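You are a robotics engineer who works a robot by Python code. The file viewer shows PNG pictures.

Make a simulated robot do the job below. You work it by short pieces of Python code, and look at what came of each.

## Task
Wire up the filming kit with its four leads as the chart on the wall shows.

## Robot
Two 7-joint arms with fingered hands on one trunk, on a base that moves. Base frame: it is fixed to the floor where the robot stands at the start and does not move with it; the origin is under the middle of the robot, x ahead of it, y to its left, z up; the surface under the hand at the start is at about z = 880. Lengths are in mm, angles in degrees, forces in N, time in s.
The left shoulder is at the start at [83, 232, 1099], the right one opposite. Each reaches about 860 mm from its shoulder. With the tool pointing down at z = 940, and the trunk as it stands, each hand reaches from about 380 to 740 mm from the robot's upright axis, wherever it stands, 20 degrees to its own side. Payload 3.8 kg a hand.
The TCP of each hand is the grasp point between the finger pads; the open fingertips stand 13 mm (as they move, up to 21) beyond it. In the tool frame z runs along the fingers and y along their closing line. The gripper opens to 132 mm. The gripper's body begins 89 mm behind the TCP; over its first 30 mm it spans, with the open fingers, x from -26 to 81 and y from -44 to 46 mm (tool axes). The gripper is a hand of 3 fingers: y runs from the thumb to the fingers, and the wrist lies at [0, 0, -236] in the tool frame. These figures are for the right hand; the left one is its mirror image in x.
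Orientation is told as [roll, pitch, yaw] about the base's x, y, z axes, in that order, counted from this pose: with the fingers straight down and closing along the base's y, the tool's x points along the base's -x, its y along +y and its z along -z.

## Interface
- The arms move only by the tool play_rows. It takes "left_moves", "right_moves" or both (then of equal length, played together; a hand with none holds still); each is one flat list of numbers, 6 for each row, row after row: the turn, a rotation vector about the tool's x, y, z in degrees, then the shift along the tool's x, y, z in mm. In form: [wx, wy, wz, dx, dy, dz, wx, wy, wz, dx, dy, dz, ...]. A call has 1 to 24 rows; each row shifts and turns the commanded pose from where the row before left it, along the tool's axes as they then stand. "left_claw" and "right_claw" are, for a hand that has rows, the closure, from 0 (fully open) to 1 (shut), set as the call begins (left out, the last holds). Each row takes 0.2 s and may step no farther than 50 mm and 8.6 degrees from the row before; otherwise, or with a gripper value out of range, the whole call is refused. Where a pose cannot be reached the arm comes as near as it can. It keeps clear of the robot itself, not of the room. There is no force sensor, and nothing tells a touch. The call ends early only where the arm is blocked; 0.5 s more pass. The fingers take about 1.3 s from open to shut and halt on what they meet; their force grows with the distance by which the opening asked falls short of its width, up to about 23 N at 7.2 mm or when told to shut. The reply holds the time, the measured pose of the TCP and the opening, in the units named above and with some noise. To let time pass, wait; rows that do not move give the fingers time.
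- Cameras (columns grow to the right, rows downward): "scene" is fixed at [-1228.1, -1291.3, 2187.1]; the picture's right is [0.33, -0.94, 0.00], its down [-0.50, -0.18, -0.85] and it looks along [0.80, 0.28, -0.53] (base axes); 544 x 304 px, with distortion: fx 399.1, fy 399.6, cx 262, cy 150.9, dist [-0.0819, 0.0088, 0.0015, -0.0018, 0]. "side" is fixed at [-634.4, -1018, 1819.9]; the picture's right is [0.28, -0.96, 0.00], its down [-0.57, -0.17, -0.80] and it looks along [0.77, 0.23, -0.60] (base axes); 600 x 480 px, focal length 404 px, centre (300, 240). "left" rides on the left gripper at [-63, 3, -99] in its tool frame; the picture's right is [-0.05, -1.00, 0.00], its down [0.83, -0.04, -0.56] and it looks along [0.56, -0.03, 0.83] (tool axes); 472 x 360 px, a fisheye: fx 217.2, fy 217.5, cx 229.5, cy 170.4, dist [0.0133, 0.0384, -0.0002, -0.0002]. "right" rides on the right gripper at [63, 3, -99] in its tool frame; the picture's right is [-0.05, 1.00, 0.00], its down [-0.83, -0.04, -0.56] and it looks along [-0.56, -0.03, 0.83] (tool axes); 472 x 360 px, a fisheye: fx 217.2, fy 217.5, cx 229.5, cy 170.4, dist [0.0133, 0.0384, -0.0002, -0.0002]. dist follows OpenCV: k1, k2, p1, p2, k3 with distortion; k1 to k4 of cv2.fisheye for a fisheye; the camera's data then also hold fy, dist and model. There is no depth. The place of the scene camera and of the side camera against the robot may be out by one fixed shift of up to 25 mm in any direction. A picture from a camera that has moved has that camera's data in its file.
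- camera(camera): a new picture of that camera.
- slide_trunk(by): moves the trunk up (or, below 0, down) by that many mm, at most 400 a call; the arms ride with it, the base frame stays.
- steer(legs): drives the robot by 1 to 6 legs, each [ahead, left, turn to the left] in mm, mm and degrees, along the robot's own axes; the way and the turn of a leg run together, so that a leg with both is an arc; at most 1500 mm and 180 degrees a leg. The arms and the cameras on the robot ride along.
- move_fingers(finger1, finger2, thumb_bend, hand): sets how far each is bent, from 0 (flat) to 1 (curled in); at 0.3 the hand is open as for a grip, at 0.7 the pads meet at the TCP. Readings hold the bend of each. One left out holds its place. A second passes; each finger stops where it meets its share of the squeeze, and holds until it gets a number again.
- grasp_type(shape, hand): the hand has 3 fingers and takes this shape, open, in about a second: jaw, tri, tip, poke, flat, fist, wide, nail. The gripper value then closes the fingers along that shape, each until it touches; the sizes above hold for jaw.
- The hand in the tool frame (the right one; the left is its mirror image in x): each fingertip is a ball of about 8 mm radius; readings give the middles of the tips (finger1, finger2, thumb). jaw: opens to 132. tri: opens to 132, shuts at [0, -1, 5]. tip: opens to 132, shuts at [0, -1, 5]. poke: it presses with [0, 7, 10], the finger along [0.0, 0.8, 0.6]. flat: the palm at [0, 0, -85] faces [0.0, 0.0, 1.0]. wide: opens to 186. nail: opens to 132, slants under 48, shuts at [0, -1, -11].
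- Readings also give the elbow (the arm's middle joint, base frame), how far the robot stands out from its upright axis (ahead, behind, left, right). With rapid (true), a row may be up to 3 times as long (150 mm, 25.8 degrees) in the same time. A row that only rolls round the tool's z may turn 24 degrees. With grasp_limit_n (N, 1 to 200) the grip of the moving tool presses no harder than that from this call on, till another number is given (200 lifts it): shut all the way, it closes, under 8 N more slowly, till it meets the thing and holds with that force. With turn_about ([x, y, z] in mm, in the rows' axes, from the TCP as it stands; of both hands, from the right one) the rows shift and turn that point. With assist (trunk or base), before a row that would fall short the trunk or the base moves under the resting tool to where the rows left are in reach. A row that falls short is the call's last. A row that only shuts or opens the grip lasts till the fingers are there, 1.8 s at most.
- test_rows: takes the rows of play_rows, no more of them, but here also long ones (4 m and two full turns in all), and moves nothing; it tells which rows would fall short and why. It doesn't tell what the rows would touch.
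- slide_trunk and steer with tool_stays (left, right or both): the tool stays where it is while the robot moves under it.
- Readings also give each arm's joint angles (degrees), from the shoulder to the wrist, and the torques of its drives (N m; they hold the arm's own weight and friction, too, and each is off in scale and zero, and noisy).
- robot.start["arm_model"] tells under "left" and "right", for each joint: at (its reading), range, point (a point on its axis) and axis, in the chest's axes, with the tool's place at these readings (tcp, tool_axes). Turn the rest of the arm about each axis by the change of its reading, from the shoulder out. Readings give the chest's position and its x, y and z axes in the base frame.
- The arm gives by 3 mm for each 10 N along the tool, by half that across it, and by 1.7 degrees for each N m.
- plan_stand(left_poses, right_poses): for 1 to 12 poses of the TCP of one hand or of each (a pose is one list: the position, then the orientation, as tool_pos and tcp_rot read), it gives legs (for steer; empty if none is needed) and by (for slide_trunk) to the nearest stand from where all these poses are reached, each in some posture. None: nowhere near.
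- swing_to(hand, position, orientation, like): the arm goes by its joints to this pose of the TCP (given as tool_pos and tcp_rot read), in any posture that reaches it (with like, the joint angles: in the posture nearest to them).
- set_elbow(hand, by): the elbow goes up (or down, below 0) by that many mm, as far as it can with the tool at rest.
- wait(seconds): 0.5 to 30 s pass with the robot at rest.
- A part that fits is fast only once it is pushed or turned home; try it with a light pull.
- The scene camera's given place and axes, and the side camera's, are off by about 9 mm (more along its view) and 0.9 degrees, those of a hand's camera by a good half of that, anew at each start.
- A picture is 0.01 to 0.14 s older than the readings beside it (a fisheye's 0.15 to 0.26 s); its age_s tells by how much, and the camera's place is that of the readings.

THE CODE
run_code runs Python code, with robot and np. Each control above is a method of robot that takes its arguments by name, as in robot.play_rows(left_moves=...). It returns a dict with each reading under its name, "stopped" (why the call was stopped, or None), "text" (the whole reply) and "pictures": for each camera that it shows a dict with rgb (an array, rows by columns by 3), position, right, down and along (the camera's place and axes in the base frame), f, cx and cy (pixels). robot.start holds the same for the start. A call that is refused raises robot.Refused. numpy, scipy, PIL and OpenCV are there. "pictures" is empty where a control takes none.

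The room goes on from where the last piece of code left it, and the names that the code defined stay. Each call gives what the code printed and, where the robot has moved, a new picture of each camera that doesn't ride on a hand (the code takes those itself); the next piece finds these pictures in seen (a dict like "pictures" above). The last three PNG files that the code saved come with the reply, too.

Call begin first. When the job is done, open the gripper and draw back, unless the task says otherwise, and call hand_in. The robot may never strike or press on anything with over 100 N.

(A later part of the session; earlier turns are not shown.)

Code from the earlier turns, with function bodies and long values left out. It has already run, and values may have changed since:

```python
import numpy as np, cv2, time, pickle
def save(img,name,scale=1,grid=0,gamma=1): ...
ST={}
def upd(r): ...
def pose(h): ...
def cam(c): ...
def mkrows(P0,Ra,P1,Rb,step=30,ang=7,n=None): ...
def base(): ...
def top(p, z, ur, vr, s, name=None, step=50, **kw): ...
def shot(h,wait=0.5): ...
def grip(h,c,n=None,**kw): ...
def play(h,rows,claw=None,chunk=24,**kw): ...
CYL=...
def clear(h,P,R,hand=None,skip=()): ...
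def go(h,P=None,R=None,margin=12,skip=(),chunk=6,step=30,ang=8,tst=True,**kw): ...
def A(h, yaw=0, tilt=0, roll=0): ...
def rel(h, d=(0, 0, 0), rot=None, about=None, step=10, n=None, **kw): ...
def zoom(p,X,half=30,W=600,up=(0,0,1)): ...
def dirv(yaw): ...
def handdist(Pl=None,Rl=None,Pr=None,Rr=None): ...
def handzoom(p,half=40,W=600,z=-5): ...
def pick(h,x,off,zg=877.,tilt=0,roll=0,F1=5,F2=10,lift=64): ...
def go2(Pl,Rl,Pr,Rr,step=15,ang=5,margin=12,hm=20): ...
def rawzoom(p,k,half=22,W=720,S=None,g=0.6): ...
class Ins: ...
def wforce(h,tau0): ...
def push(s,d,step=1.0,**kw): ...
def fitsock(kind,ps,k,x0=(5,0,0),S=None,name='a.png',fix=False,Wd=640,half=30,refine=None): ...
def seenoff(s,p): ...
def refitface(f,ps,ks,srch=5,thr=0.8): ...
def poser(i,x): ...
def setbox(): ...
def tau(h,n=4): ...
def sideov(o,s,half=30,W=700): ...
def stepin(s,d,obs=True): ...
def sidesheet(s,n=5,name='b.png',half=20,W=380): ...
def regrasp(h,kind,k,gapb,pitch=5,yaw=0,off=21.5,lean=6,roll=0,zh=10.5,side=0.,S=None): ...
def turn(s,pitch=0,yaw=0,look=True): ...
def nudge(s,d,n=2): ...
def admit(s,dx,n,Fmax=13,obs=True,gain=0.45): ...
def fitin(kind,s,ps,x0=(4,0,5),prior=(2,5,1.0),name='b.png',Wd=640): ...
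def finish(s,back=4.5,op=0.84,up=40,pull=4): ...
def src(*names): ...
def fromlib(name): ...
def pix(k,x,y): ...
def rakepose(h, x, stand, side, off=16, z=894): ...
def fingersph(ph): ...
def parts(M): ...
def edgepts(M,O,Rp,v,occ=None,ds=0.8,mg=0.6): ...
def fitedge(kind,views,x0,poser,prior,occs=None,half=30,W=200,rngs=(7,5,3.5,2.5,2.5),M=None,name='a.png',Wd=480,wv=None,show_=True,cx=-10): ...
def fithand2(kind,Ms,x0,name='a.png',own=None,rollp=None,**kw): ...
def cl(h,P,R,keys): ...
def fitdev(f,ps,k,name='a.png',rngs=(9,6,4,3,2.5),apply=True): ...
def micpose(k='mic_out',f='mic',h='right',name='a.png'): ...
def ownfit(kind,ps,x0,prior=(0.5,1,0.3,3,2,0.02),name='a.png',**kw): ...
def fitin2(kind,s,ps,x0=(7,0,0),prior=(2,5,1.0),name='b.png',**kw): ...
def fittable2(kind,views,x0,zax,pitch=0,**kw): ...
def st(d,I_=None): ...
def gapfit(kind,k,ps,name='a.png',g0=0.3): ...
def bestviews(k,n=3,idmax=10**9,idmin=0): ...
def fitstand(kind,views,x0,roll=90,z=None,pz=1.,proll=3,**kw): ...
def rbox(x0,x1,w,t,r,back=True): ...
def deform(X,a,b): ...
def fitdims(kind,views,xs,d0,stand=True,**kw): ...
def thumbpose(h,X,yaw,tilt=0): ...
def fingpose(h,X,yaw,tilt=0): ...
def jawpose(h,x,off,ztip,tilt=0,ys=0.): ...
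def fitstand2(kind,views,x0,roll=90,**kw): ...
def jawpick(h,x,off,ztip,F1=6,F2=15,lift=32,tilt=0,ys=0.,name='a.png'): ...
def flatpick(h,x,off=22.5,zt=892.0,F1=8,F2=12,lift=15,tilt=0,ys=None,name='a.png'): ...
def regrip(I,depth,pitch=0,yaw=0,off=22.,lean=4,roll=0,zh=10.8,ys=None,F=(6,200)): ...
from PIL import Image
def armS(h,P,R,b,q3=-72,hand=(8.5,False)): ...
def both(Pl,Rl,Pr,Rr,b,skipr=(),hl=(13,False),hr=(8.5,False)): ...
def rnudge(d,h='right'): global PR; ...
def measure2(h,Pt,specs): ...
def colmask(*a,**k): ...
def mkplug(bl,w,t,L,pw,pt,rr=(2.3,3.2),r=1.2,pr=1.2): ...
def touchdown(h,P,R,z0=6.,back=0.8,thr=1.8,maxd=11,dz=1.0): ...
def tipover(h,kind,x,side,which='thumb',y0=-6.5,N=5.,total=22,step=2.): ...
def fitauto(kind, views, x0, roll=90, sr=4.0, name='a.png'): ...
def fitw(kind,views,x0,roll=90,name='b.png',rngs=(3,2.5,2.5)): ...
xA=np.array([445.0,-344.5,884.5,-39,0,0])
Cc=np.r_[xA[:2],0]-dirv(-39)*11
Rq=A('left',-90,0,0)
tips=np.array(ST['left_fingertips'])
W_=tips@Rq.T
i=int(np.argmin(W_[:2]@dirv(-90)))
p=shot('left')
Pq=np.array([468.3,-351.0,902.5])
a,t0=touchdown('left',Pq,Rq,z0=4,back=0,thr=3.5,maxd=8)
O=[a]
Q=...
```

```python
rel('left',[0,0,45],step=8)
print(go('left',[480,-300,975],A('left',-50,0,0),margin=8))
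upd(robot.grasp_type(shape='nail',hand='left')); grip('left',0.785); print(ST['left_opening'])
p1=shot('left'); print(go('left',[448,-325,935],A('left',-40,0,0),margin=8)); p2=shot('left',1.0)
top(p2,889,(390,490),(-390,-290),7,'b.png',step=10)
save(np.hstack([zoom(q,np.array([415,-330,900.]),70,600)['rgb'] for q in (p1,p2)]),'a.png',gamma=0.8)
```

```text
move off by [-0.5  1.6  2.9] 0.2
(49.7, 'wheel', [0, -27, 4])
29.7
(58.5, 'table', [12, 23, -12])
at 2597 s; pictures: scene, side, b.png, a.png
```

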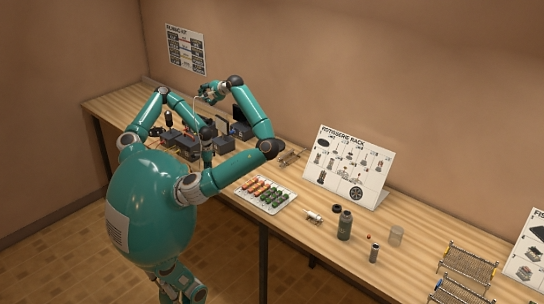

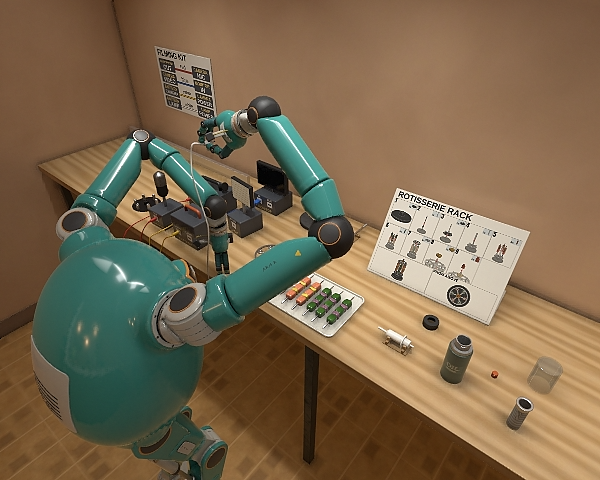

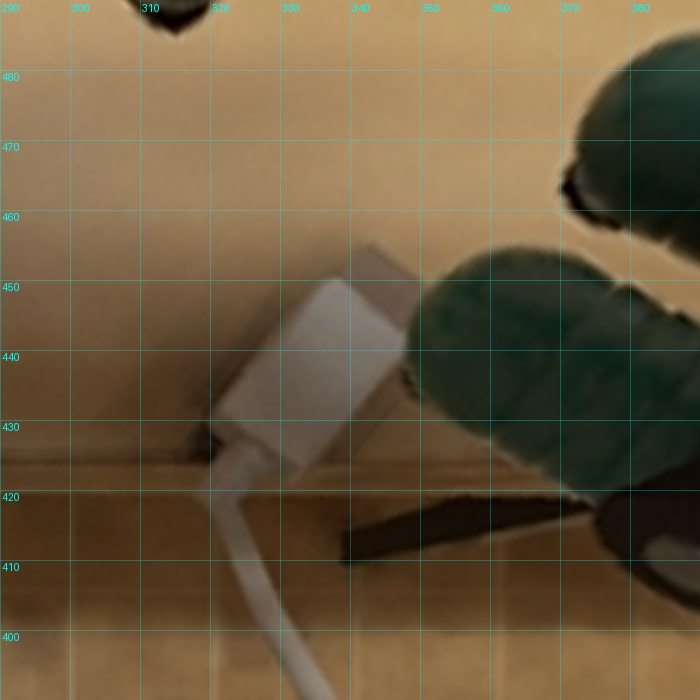

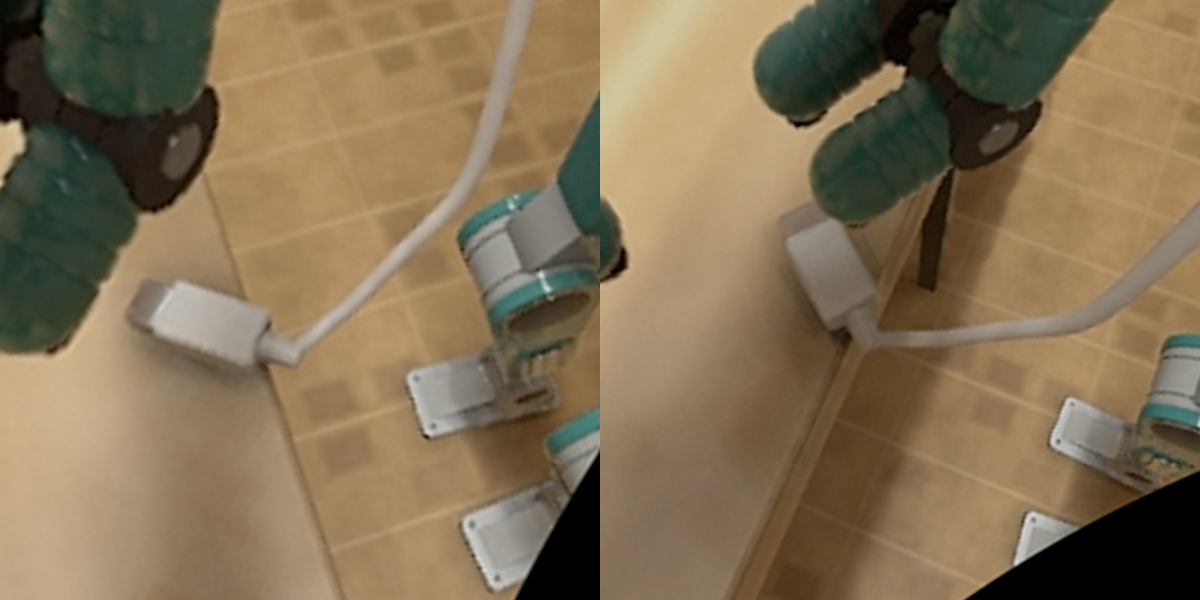

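```python
xA=fitw('wa',[p1,p2],[445.3,-342.7,-41],roll=0)
grip('left',0.72); print(ST['left_opening'])
yw=xA[3]; G=np.r_[xA[:2],0]-dirv(yw)*22.0; Rg=A('left',yw,0,0)
print(go('left',G+[0,0,905],Rg,margin=5,skip=('table',),step=6)); p3=shot('left',1.0)
xA2=fitw('wa',[p3],xA[[0,1,3]],roll=0,name='c.png')
assert np.hypot(*(xA2[:2]-xA[:2]))<2.5
d=pick('left',(xA2[[0,1,3]]+xA[[0,1,3]])/2,22.0,zg=876.5,lift=30,F2=9)
```

```text
wa [ 445.44 -342.55  -40.5 ]
34.9
(110.1, 'tray', [12, 48, -16])
wa [ 445.36 -343.14  -39.34]
down [ 427.1 -327.5  876.7] [ 427.9 -329.5    0. ]
shut 8.8 [[-12.2, 6.8, -10.5], [12.4, 12.6, -10.8], [-0.4, -19.8, -12.2]]
lifted 7.4 [[-12.6, 7.5, -10.5], [12.5, 13.3, -10.2], [0.2, -16.0, -11.3]]
firm 6.8 [[-11.2, 6.8, -10.2], [12.5, 13.3, -10.2], [0.2, -16.0, -11.3]]
at 2610 s; pictures: scene, side, b.png, c.png, a.png
```

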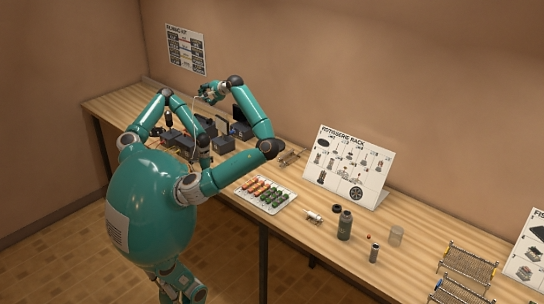

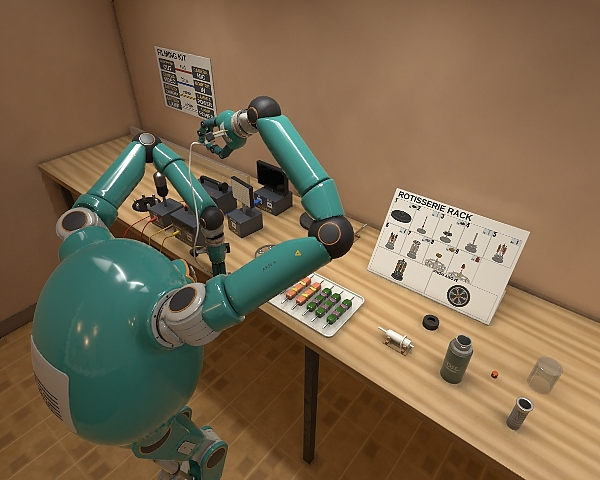

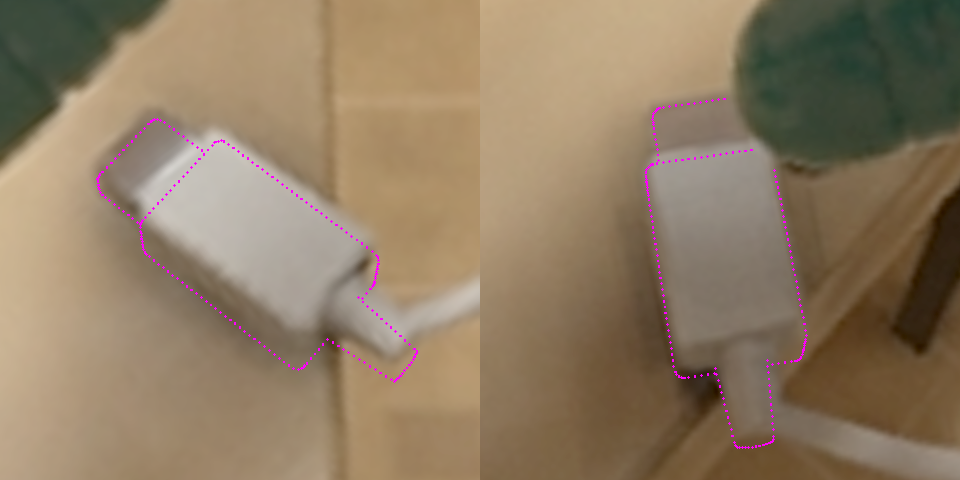

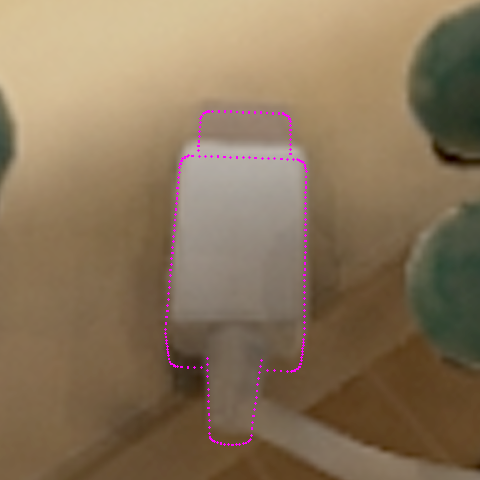

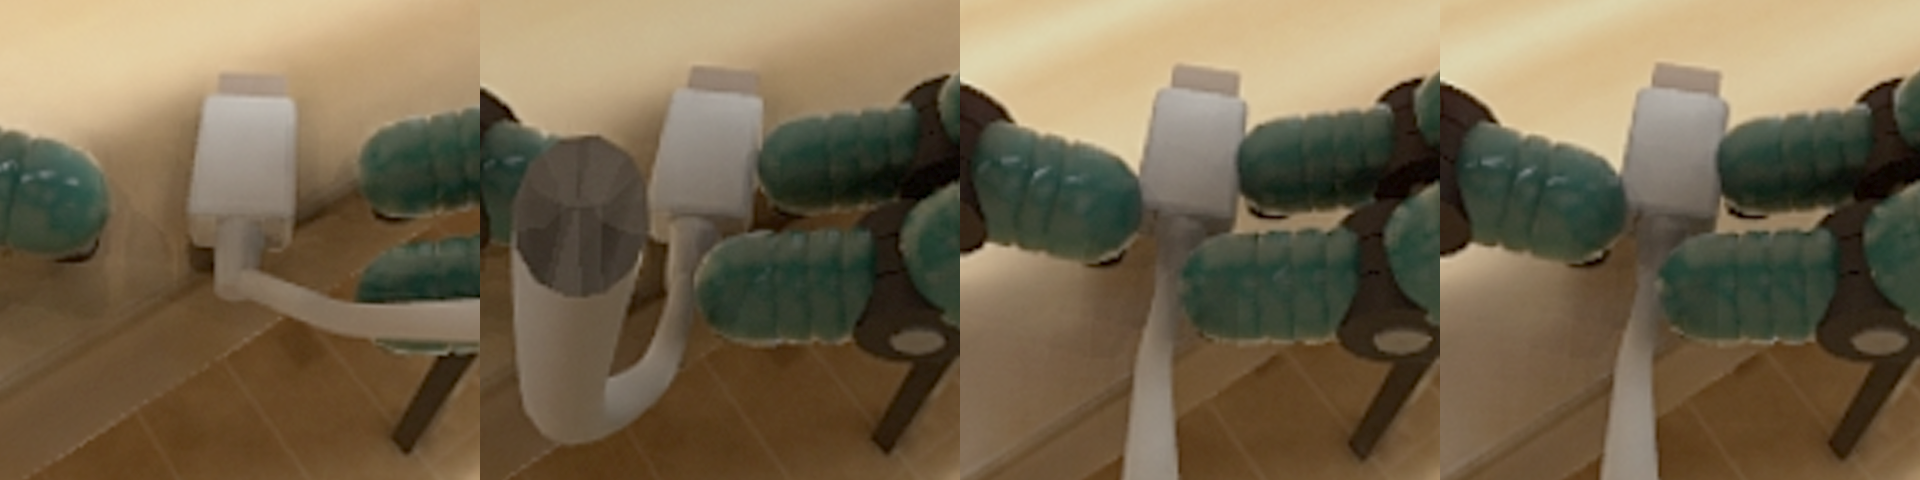

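```python
ps=cam('side'); pc=cam('scene'); pl=shot('left',0)
i1=Image.fromarray(ps['rgb'][130:310,150:290].astype(np.uint8)).resize((700,900),Image.LANCZOS)
i2=Image.fromarray(pl['rgb'].astype(np.uint8)).resize((1180,900),Image.LANCZOS).rotate(180)
Image.fromarray(np.hstack([np.array(i1),np.array(i2)])).save('a.png')
```

```text
at 2610 s; pictures: a.png
```

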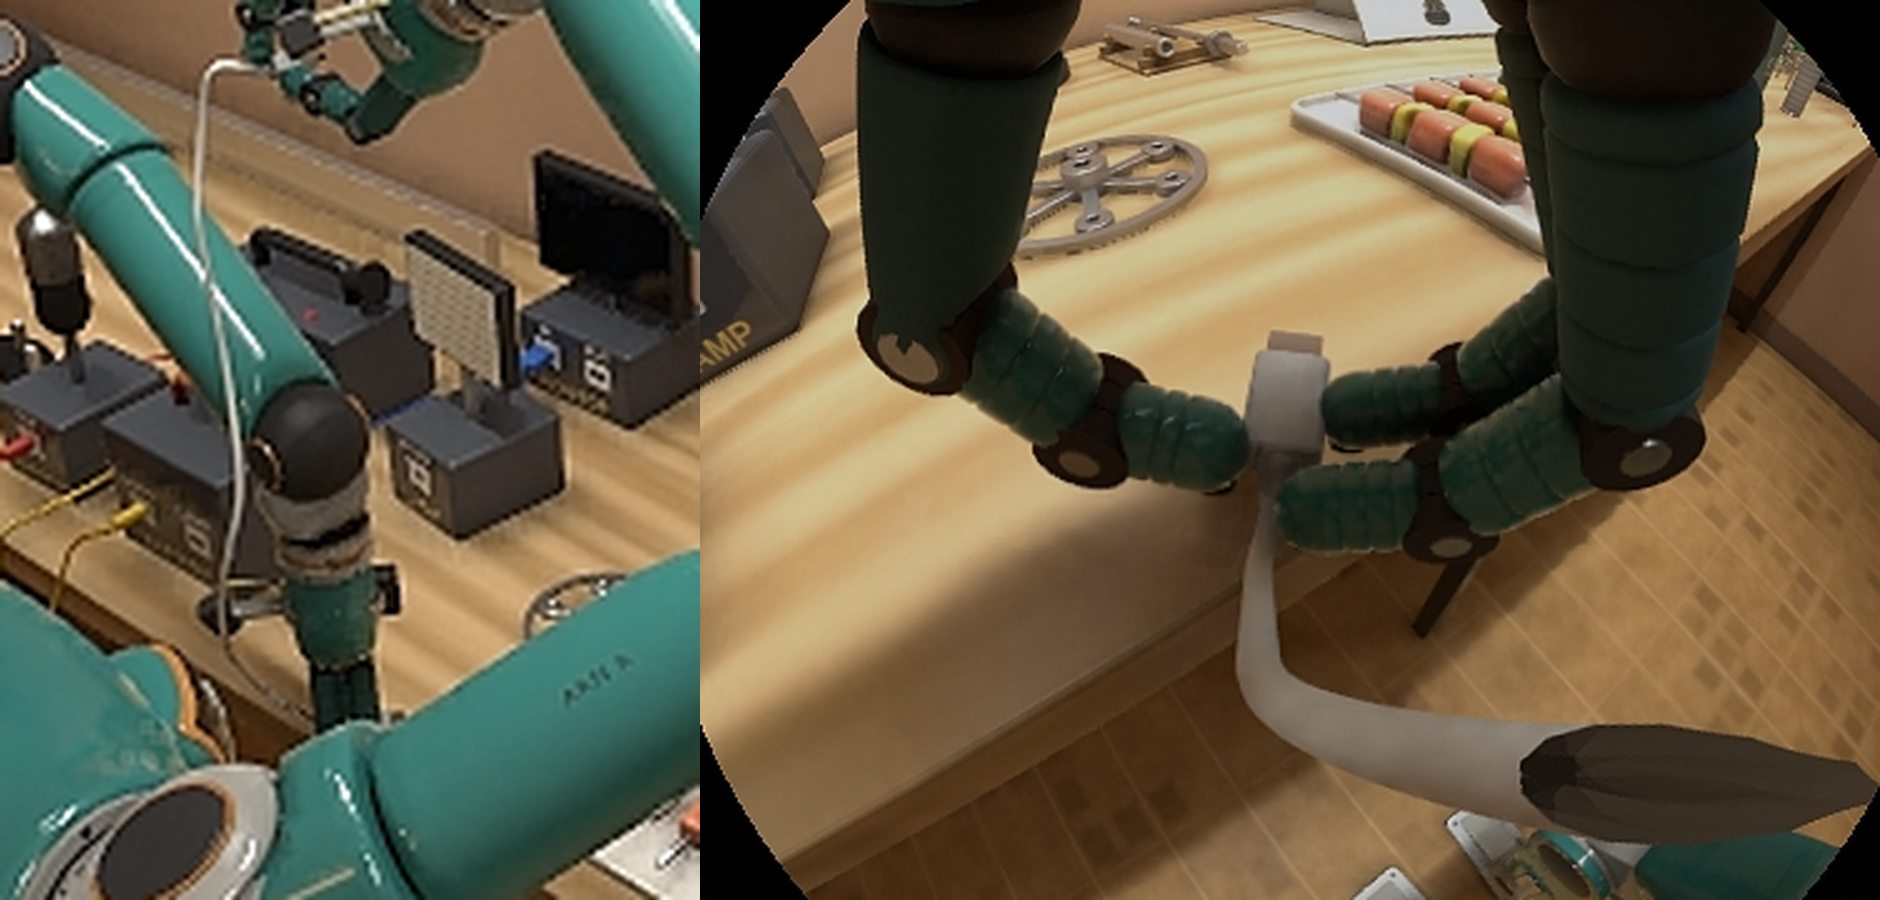

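```python
print(pose('left')); print(pose('right')); print(base())
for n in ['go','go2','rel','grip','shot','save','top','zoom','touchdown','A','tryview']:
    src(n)
```

```text
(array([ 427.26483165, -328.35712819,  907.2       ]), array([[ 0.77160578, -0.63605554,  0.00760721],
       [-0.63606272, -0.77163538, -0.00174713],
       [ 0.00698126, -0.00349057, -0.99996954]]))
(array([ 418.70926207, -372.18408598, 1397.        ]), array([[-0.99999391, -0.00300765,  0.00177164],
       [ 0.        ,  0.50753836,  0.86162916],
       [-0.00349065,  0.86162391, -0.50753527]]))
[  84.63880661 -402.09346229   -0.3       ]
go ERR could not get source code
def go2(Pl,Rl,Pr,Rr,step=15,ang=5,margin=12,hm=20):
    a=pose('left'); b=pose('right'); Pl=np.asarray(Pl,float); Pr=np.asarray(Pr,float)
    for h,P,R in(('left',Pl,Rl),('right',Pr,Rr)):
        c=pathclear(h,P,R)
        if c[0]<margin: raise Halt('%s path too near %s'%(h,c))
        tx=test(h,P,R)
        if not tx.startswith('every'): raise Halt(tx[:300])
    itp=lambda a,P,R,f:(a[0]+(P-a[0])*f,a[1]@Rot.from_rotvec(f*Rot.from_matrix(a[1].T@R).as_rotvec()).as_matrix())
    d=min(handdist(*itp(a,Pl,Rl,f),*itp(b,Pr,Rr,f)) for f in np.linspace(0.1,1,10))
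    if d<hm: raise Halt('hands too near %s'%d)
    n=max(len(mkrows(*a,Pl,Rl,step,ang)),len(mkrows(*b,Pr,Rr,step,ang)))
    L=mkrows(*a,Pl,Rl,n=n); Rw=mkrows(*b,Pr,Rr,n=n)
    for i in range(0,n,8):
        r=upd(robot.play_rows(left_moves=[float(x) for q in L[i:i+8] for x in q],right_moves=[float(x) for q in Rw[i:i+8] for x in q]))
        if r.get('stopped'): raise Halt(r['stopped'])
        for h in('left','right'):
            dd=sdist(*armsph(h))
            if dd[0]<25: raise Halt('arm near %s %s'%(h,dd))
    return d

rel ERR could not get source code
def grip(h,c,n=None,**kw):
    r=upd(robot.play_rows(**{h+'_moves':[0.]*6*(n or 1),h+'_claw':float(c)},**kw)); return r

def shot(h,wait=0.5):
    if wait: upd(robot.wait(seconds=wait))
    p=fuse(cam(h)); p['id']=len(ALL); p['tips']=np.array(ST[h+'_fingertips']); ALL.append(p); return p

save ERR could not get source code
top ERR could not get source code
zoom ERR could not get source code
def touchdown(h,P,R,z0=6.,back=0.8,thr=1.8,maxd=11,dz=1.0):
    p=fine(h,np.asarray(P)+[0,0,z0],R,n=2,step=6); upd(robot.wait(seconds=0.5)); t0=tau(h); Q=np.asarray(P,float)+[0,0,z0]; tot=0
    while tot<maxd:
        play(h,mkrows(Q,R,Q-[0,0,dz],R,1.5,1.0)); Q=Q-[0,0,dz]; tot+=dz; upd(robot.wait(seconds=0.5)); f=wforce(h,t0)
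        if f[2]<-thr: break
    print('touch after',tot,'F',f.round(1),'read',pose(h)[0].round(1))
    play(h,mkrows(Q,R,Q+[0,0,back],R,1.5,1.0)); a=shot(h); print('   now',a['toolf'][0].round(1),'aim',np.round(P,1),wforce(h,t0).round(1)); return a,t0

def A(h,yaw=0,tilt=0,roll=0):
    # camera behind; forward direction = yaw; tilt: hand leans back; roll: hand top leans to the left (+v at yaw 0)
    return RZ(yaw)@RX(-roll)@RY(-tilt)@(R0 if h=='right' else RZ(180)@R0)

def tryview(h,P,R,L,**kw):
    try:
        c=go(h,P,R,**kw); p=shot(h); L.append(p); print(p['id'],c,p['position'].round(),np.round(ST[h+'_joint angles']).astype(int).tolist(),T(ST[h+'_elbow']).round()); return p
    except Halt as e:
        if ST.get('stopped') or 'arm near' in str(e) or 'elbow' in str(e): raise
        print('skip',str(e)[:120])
at 2610 s; pictures: none, as the robot has not moved
```

```python
import inspect
pl=shot('left'); pr=shot('right',0); ps=cam('side')
from PIL import Image
def sheet(ims,name,scale=1):
    H=max(i.shape[0] for i in ims); W=sum(i.shape[1] for i in ims); o=np.zeros((H,W,3),np.uint8); x=0
    for i in ims: o[:i.shape[0],x:x+i.shape[1]]=i; x+=i.shape[1]
    Image.fromarray(o).resize((int(W*scale),int(H*scale)),Image.BICUBIC).save(name)
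sheet([pl['rgb'],pr['rgb']],'a.png',1.6); sheet([ps['rgb']],'b.png',2)
```

```text
at 2611 s; pictures: scene, side, a.png, b.png
```

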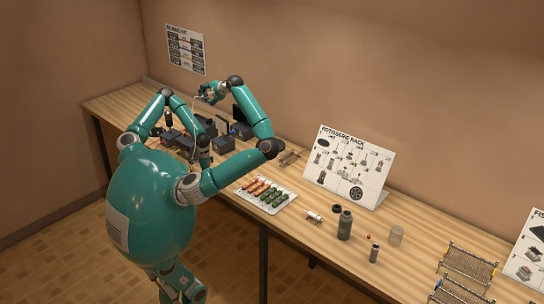

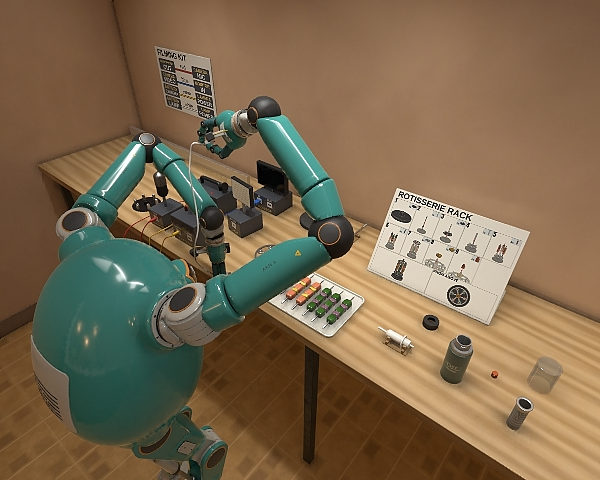

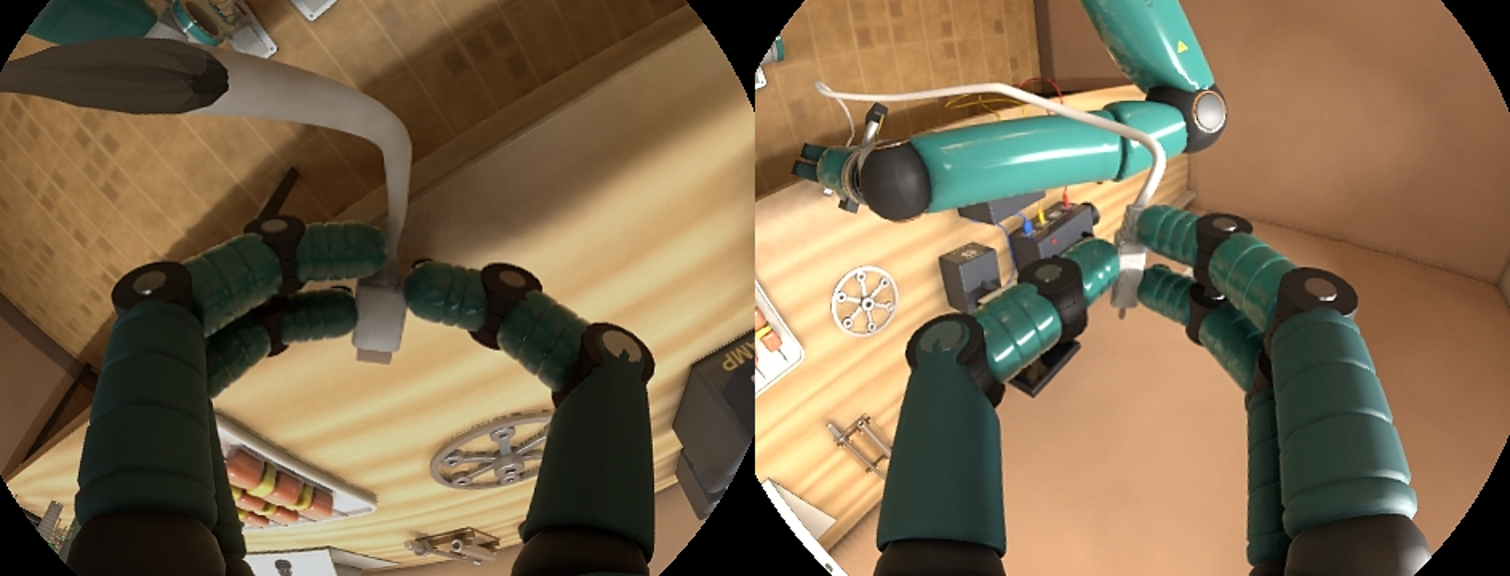

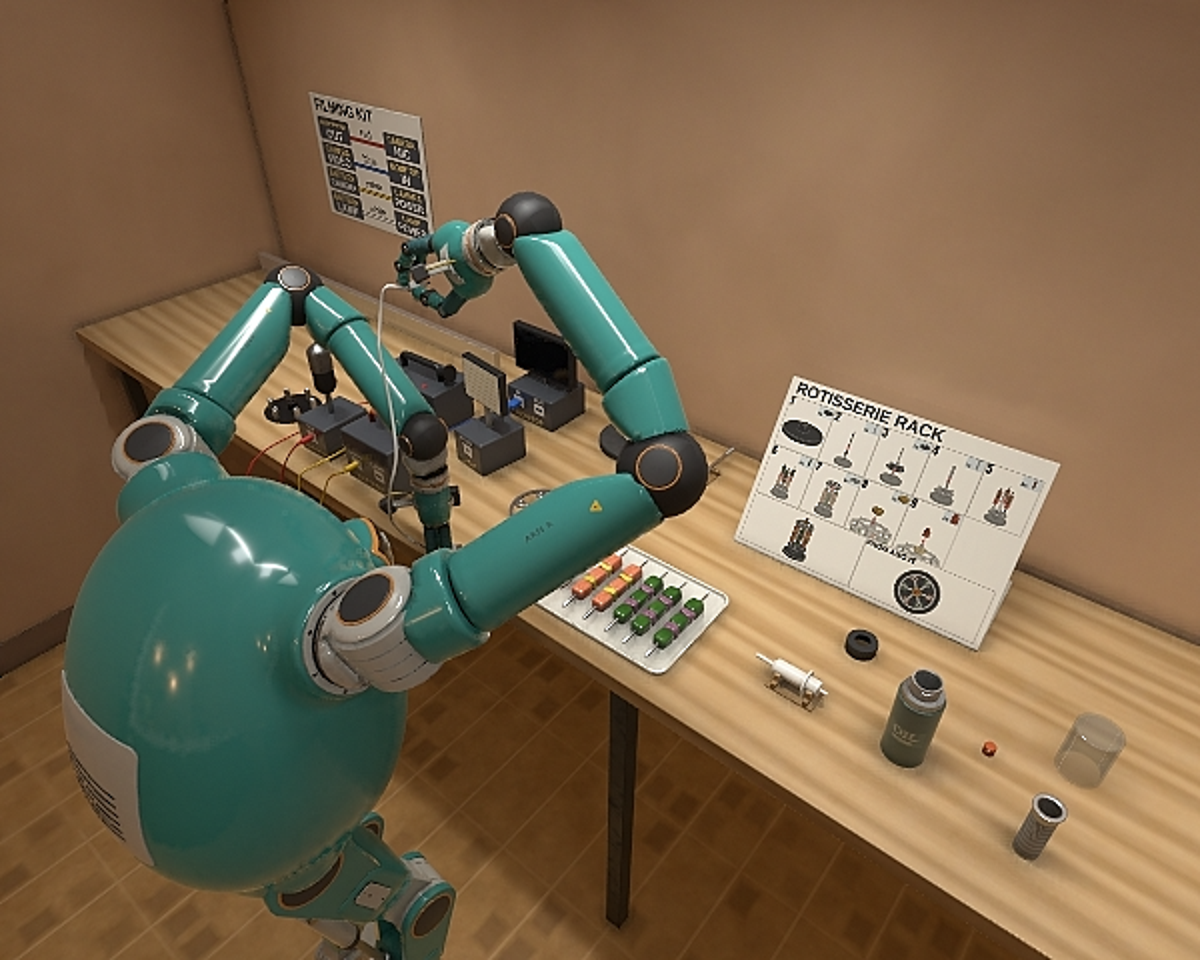

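```python
print(go('right',[425,-480,1270],A('right',0,0,-50),step=15,ang=4))
print(go('left',[420,-290,960],A('left',-40,0,0),step=10,ang=4))
pl=shot('left'); pr=shot('right',0); ps=cam('side')
sheet([pl['rgb'],pr['rgb']],'a.png',1.6); sheet([ps['rgb'][80:360,100:400]],'b.png',3)
print(ST['left_opening'] if 'left_opening' in ST else [k for k in ST])
```

```text
move off by [0.7 3.8 1.5] 0.2
(337.9, 'skew', [0, -26, -12])
(37.4, 'table', [12, 12, -12])
6.8
at 2617 s; pictures: scene, side, a.png, b.png
```

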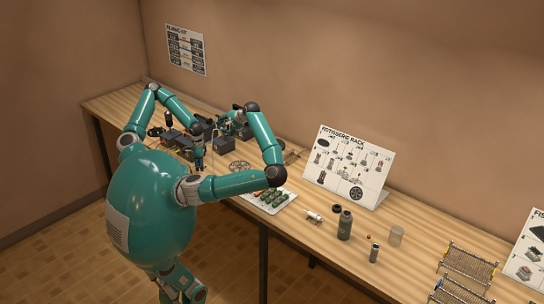

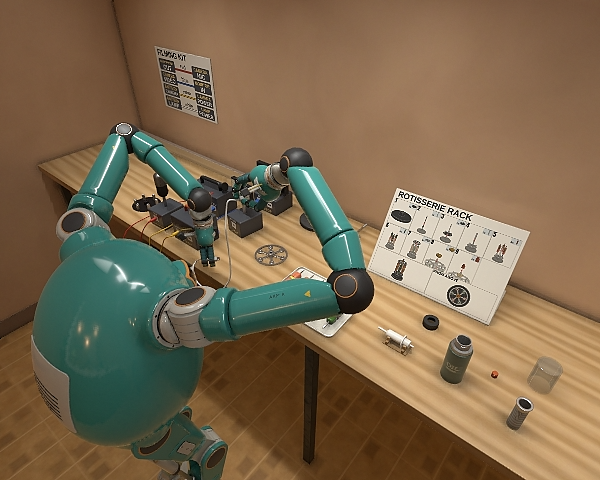

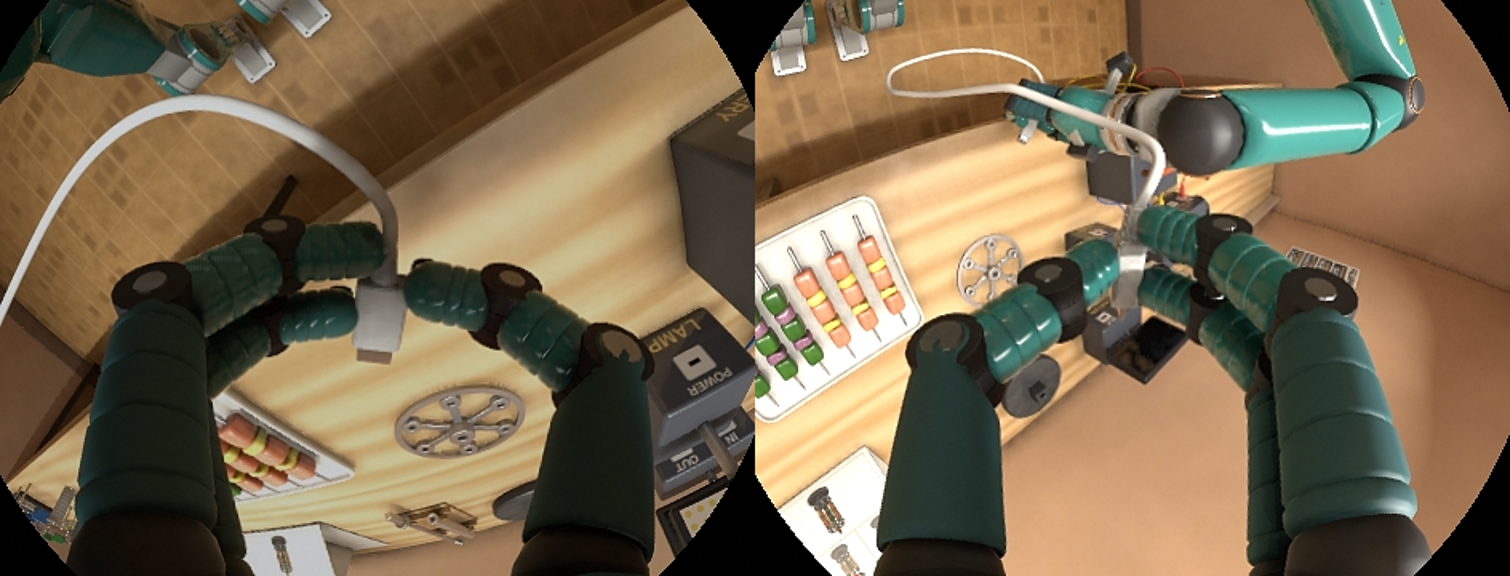

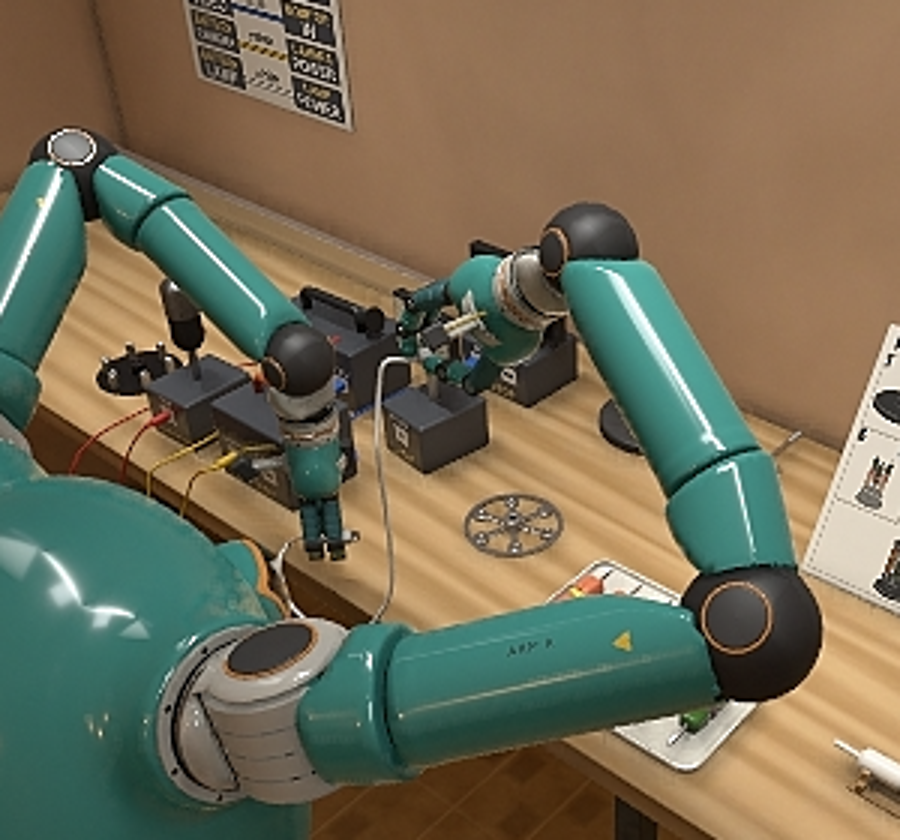

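```python
b=base()
for Pl,yl in (([400,-170,1060],-20),([400,-150,1000],-10),([390,-120,1080],0)):
    for Pr in ([505,-360,900],[505,-360,1000]):
        print(Pl,Pr,both(Pl,A('left',yl,0,0),Pr,A('right',0,0,0),b), clear('left',np.array(Pl,float),A('left',yl,0,0)))
print(CYL['wheel'])
save(handzoom(pr,38,480)['rgb'],'a.png',gamma=0.7)
```

```text
[400, -170, 1060] [505, -360, 900] {'ql': [109, 89, -72, 135, 114, -90, -39], 'el': np.float64(0.0), 'qr': [94, 27, -72, 93, 83, -90, -5], 'er': np.float64(0.0), 'd': 122, 'al': (238, 'michead'), 'ar': (174, 'skew')} (107.1, 'bat', [0, -33, -16])
[400, -170, 1060] [505, -360, 1000] {'ql': [109, 89, -72, 135, 114, -90, -39], 'el': np.float64(0.0), 'qr': [107, 31, -72, 93, 97, -92, -5], 'er': np.float64(0.0), 'd': 115, 'al': (238, 'michead'), 'ar': (219, 'panel')} (107.1, 'bat', [0, -33, -16])
[400, -150, 1000] [505, -360, 900] {'ql': [97, 91, -72, 138, 105, -84, -31], 'el': np.float64(0.0), 'qr': [94, 27, -72, 93, 83, -90, -5], 'er': np.float64(0.0), 'd': 134, 'al': (205, 'bath'), 'ar': (174, 'skew')} (77.0, 'bat', [0, -33, -16])
[400, -150, 1000] [505, -360, 1000] {'ql': [97, 91, -72, 138, 105, -84, -31], 'el': np.float64(0.0), 'qr': [107, 31, -72, 93, 97, -92, -5], 'er': np.float64(0.0), 'd': 123, 'al': (205, 'bath'), 'ar': (219, 'panel')} (77.0, 'bat', [0, -33, -16])
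[390, -120, 1080] [505, -360, 900] {'ql': [110, 99, -72, 134, 118, -93, -30], 'el': np.float64(0.0), 'qr': [94, 27, -72, 93, 83, -90, -5], 'er': np.float64(0.0), 'd': 158, 'al': (258, 'michead'), 'ar': (174, 'skew')} (125.5, 'bat', [12, 12, -12])
[390, -120, 1080] [505, -360, 1000] {'ql': [110, 99, -72, 134, 118, -93, -30], 'el': np.float64(0.0), 'qr': [107, 31, -72, 93, 97, -92, -5], 'er': np.float64(0.0), 'd': 163, 'al': (258, 'michead'), 'ar': (219, 'panel')} (125.5, 'bat', [12, 12, -12])
(647, -364, 64, 880.0, 890)
at 2617 s; pictures: a.png
```

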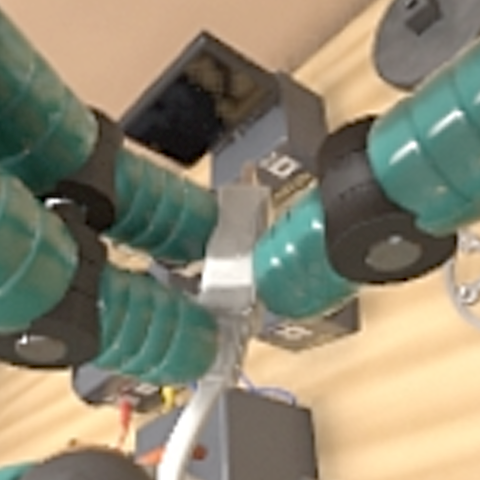

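```python
print(go2([400,-190,1010],A('left',-25,0,0),[430,-440,1120],A('right',0,0,-25),step=14,ang=4))
print(go2([400,-170,1030],A('left',-20,0,0),[505,-360,960],A('right',0,0,0),step=14,ang=4))
pl=shot('left'); pr=shot('right',0); ps=cam('side')
sheet([pl['rgb'],pr['rgb']],'a.png',1.6); sheet([ps['rgb'][80:360,100:400]],'b.png',3)
print(ST['left_opening'],ST['right_opening'])
```

```text
139.2
110.2
6.8 4.7
at 2625 s; pictures: scene, side, a.png, b.png
```

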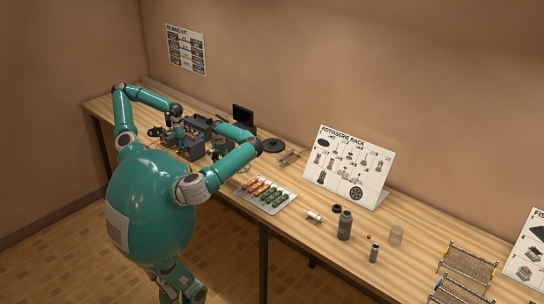

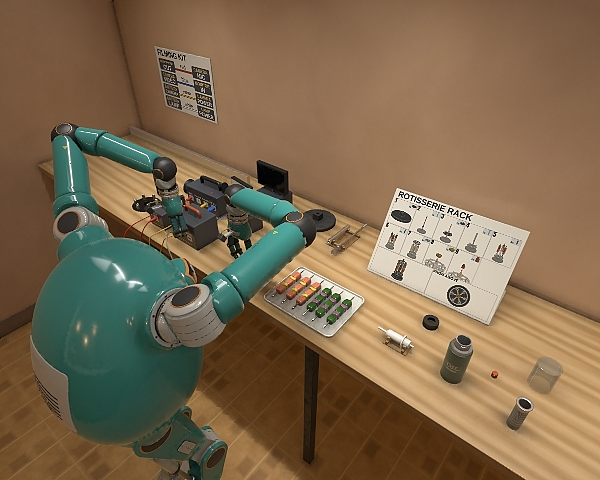

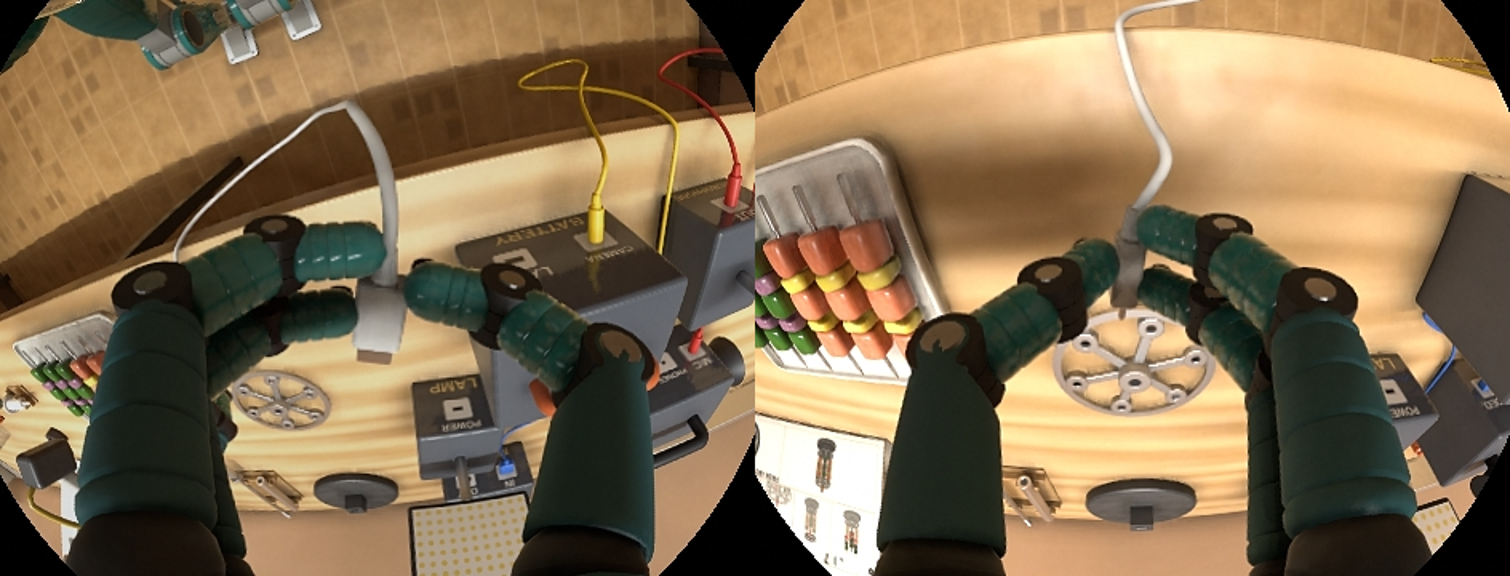

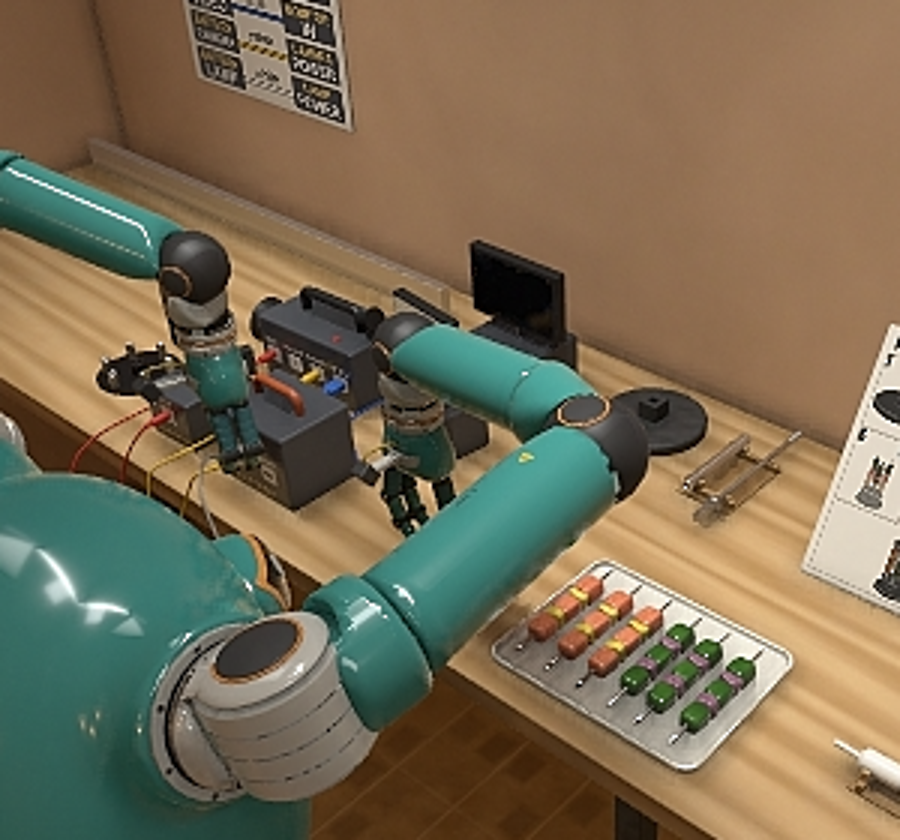

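```python
Rr=A('right',0,0,0)
go('right',[512,-360,915],Rr,step=8,skip=('table',))
a,t0=touchdown('right',[512,-360,894],Rr,z0=7,back=0.5,thr=1.5,maxd=11)
grip('right',0.85); b_=shot('right',0.8)
grip('right',0.72); rel('right',[0,0,40],step=6); c_=shot('right',0.8)
save(np.hstack([handzoom(p,45,480)['rgb'] for p in (a,b_)]+[zoom(c_,[512,-360,886],45,480)['rgb']]),'a.png',gamma=0.7)
top(c_,886,(440,580),(-430,-290),5,'b.png',10)
```

```text
touch after 5.0 F [ 0.6  0.7 -2.3] read [ 513.9 -360.7  895.5]
   now [ 513.6 -360.7  896.7] aim [ 512 -360  894] [ 0.4  0.2 -0.7]
at 2645 s; pictures: scene, side, a.png, b.png
```

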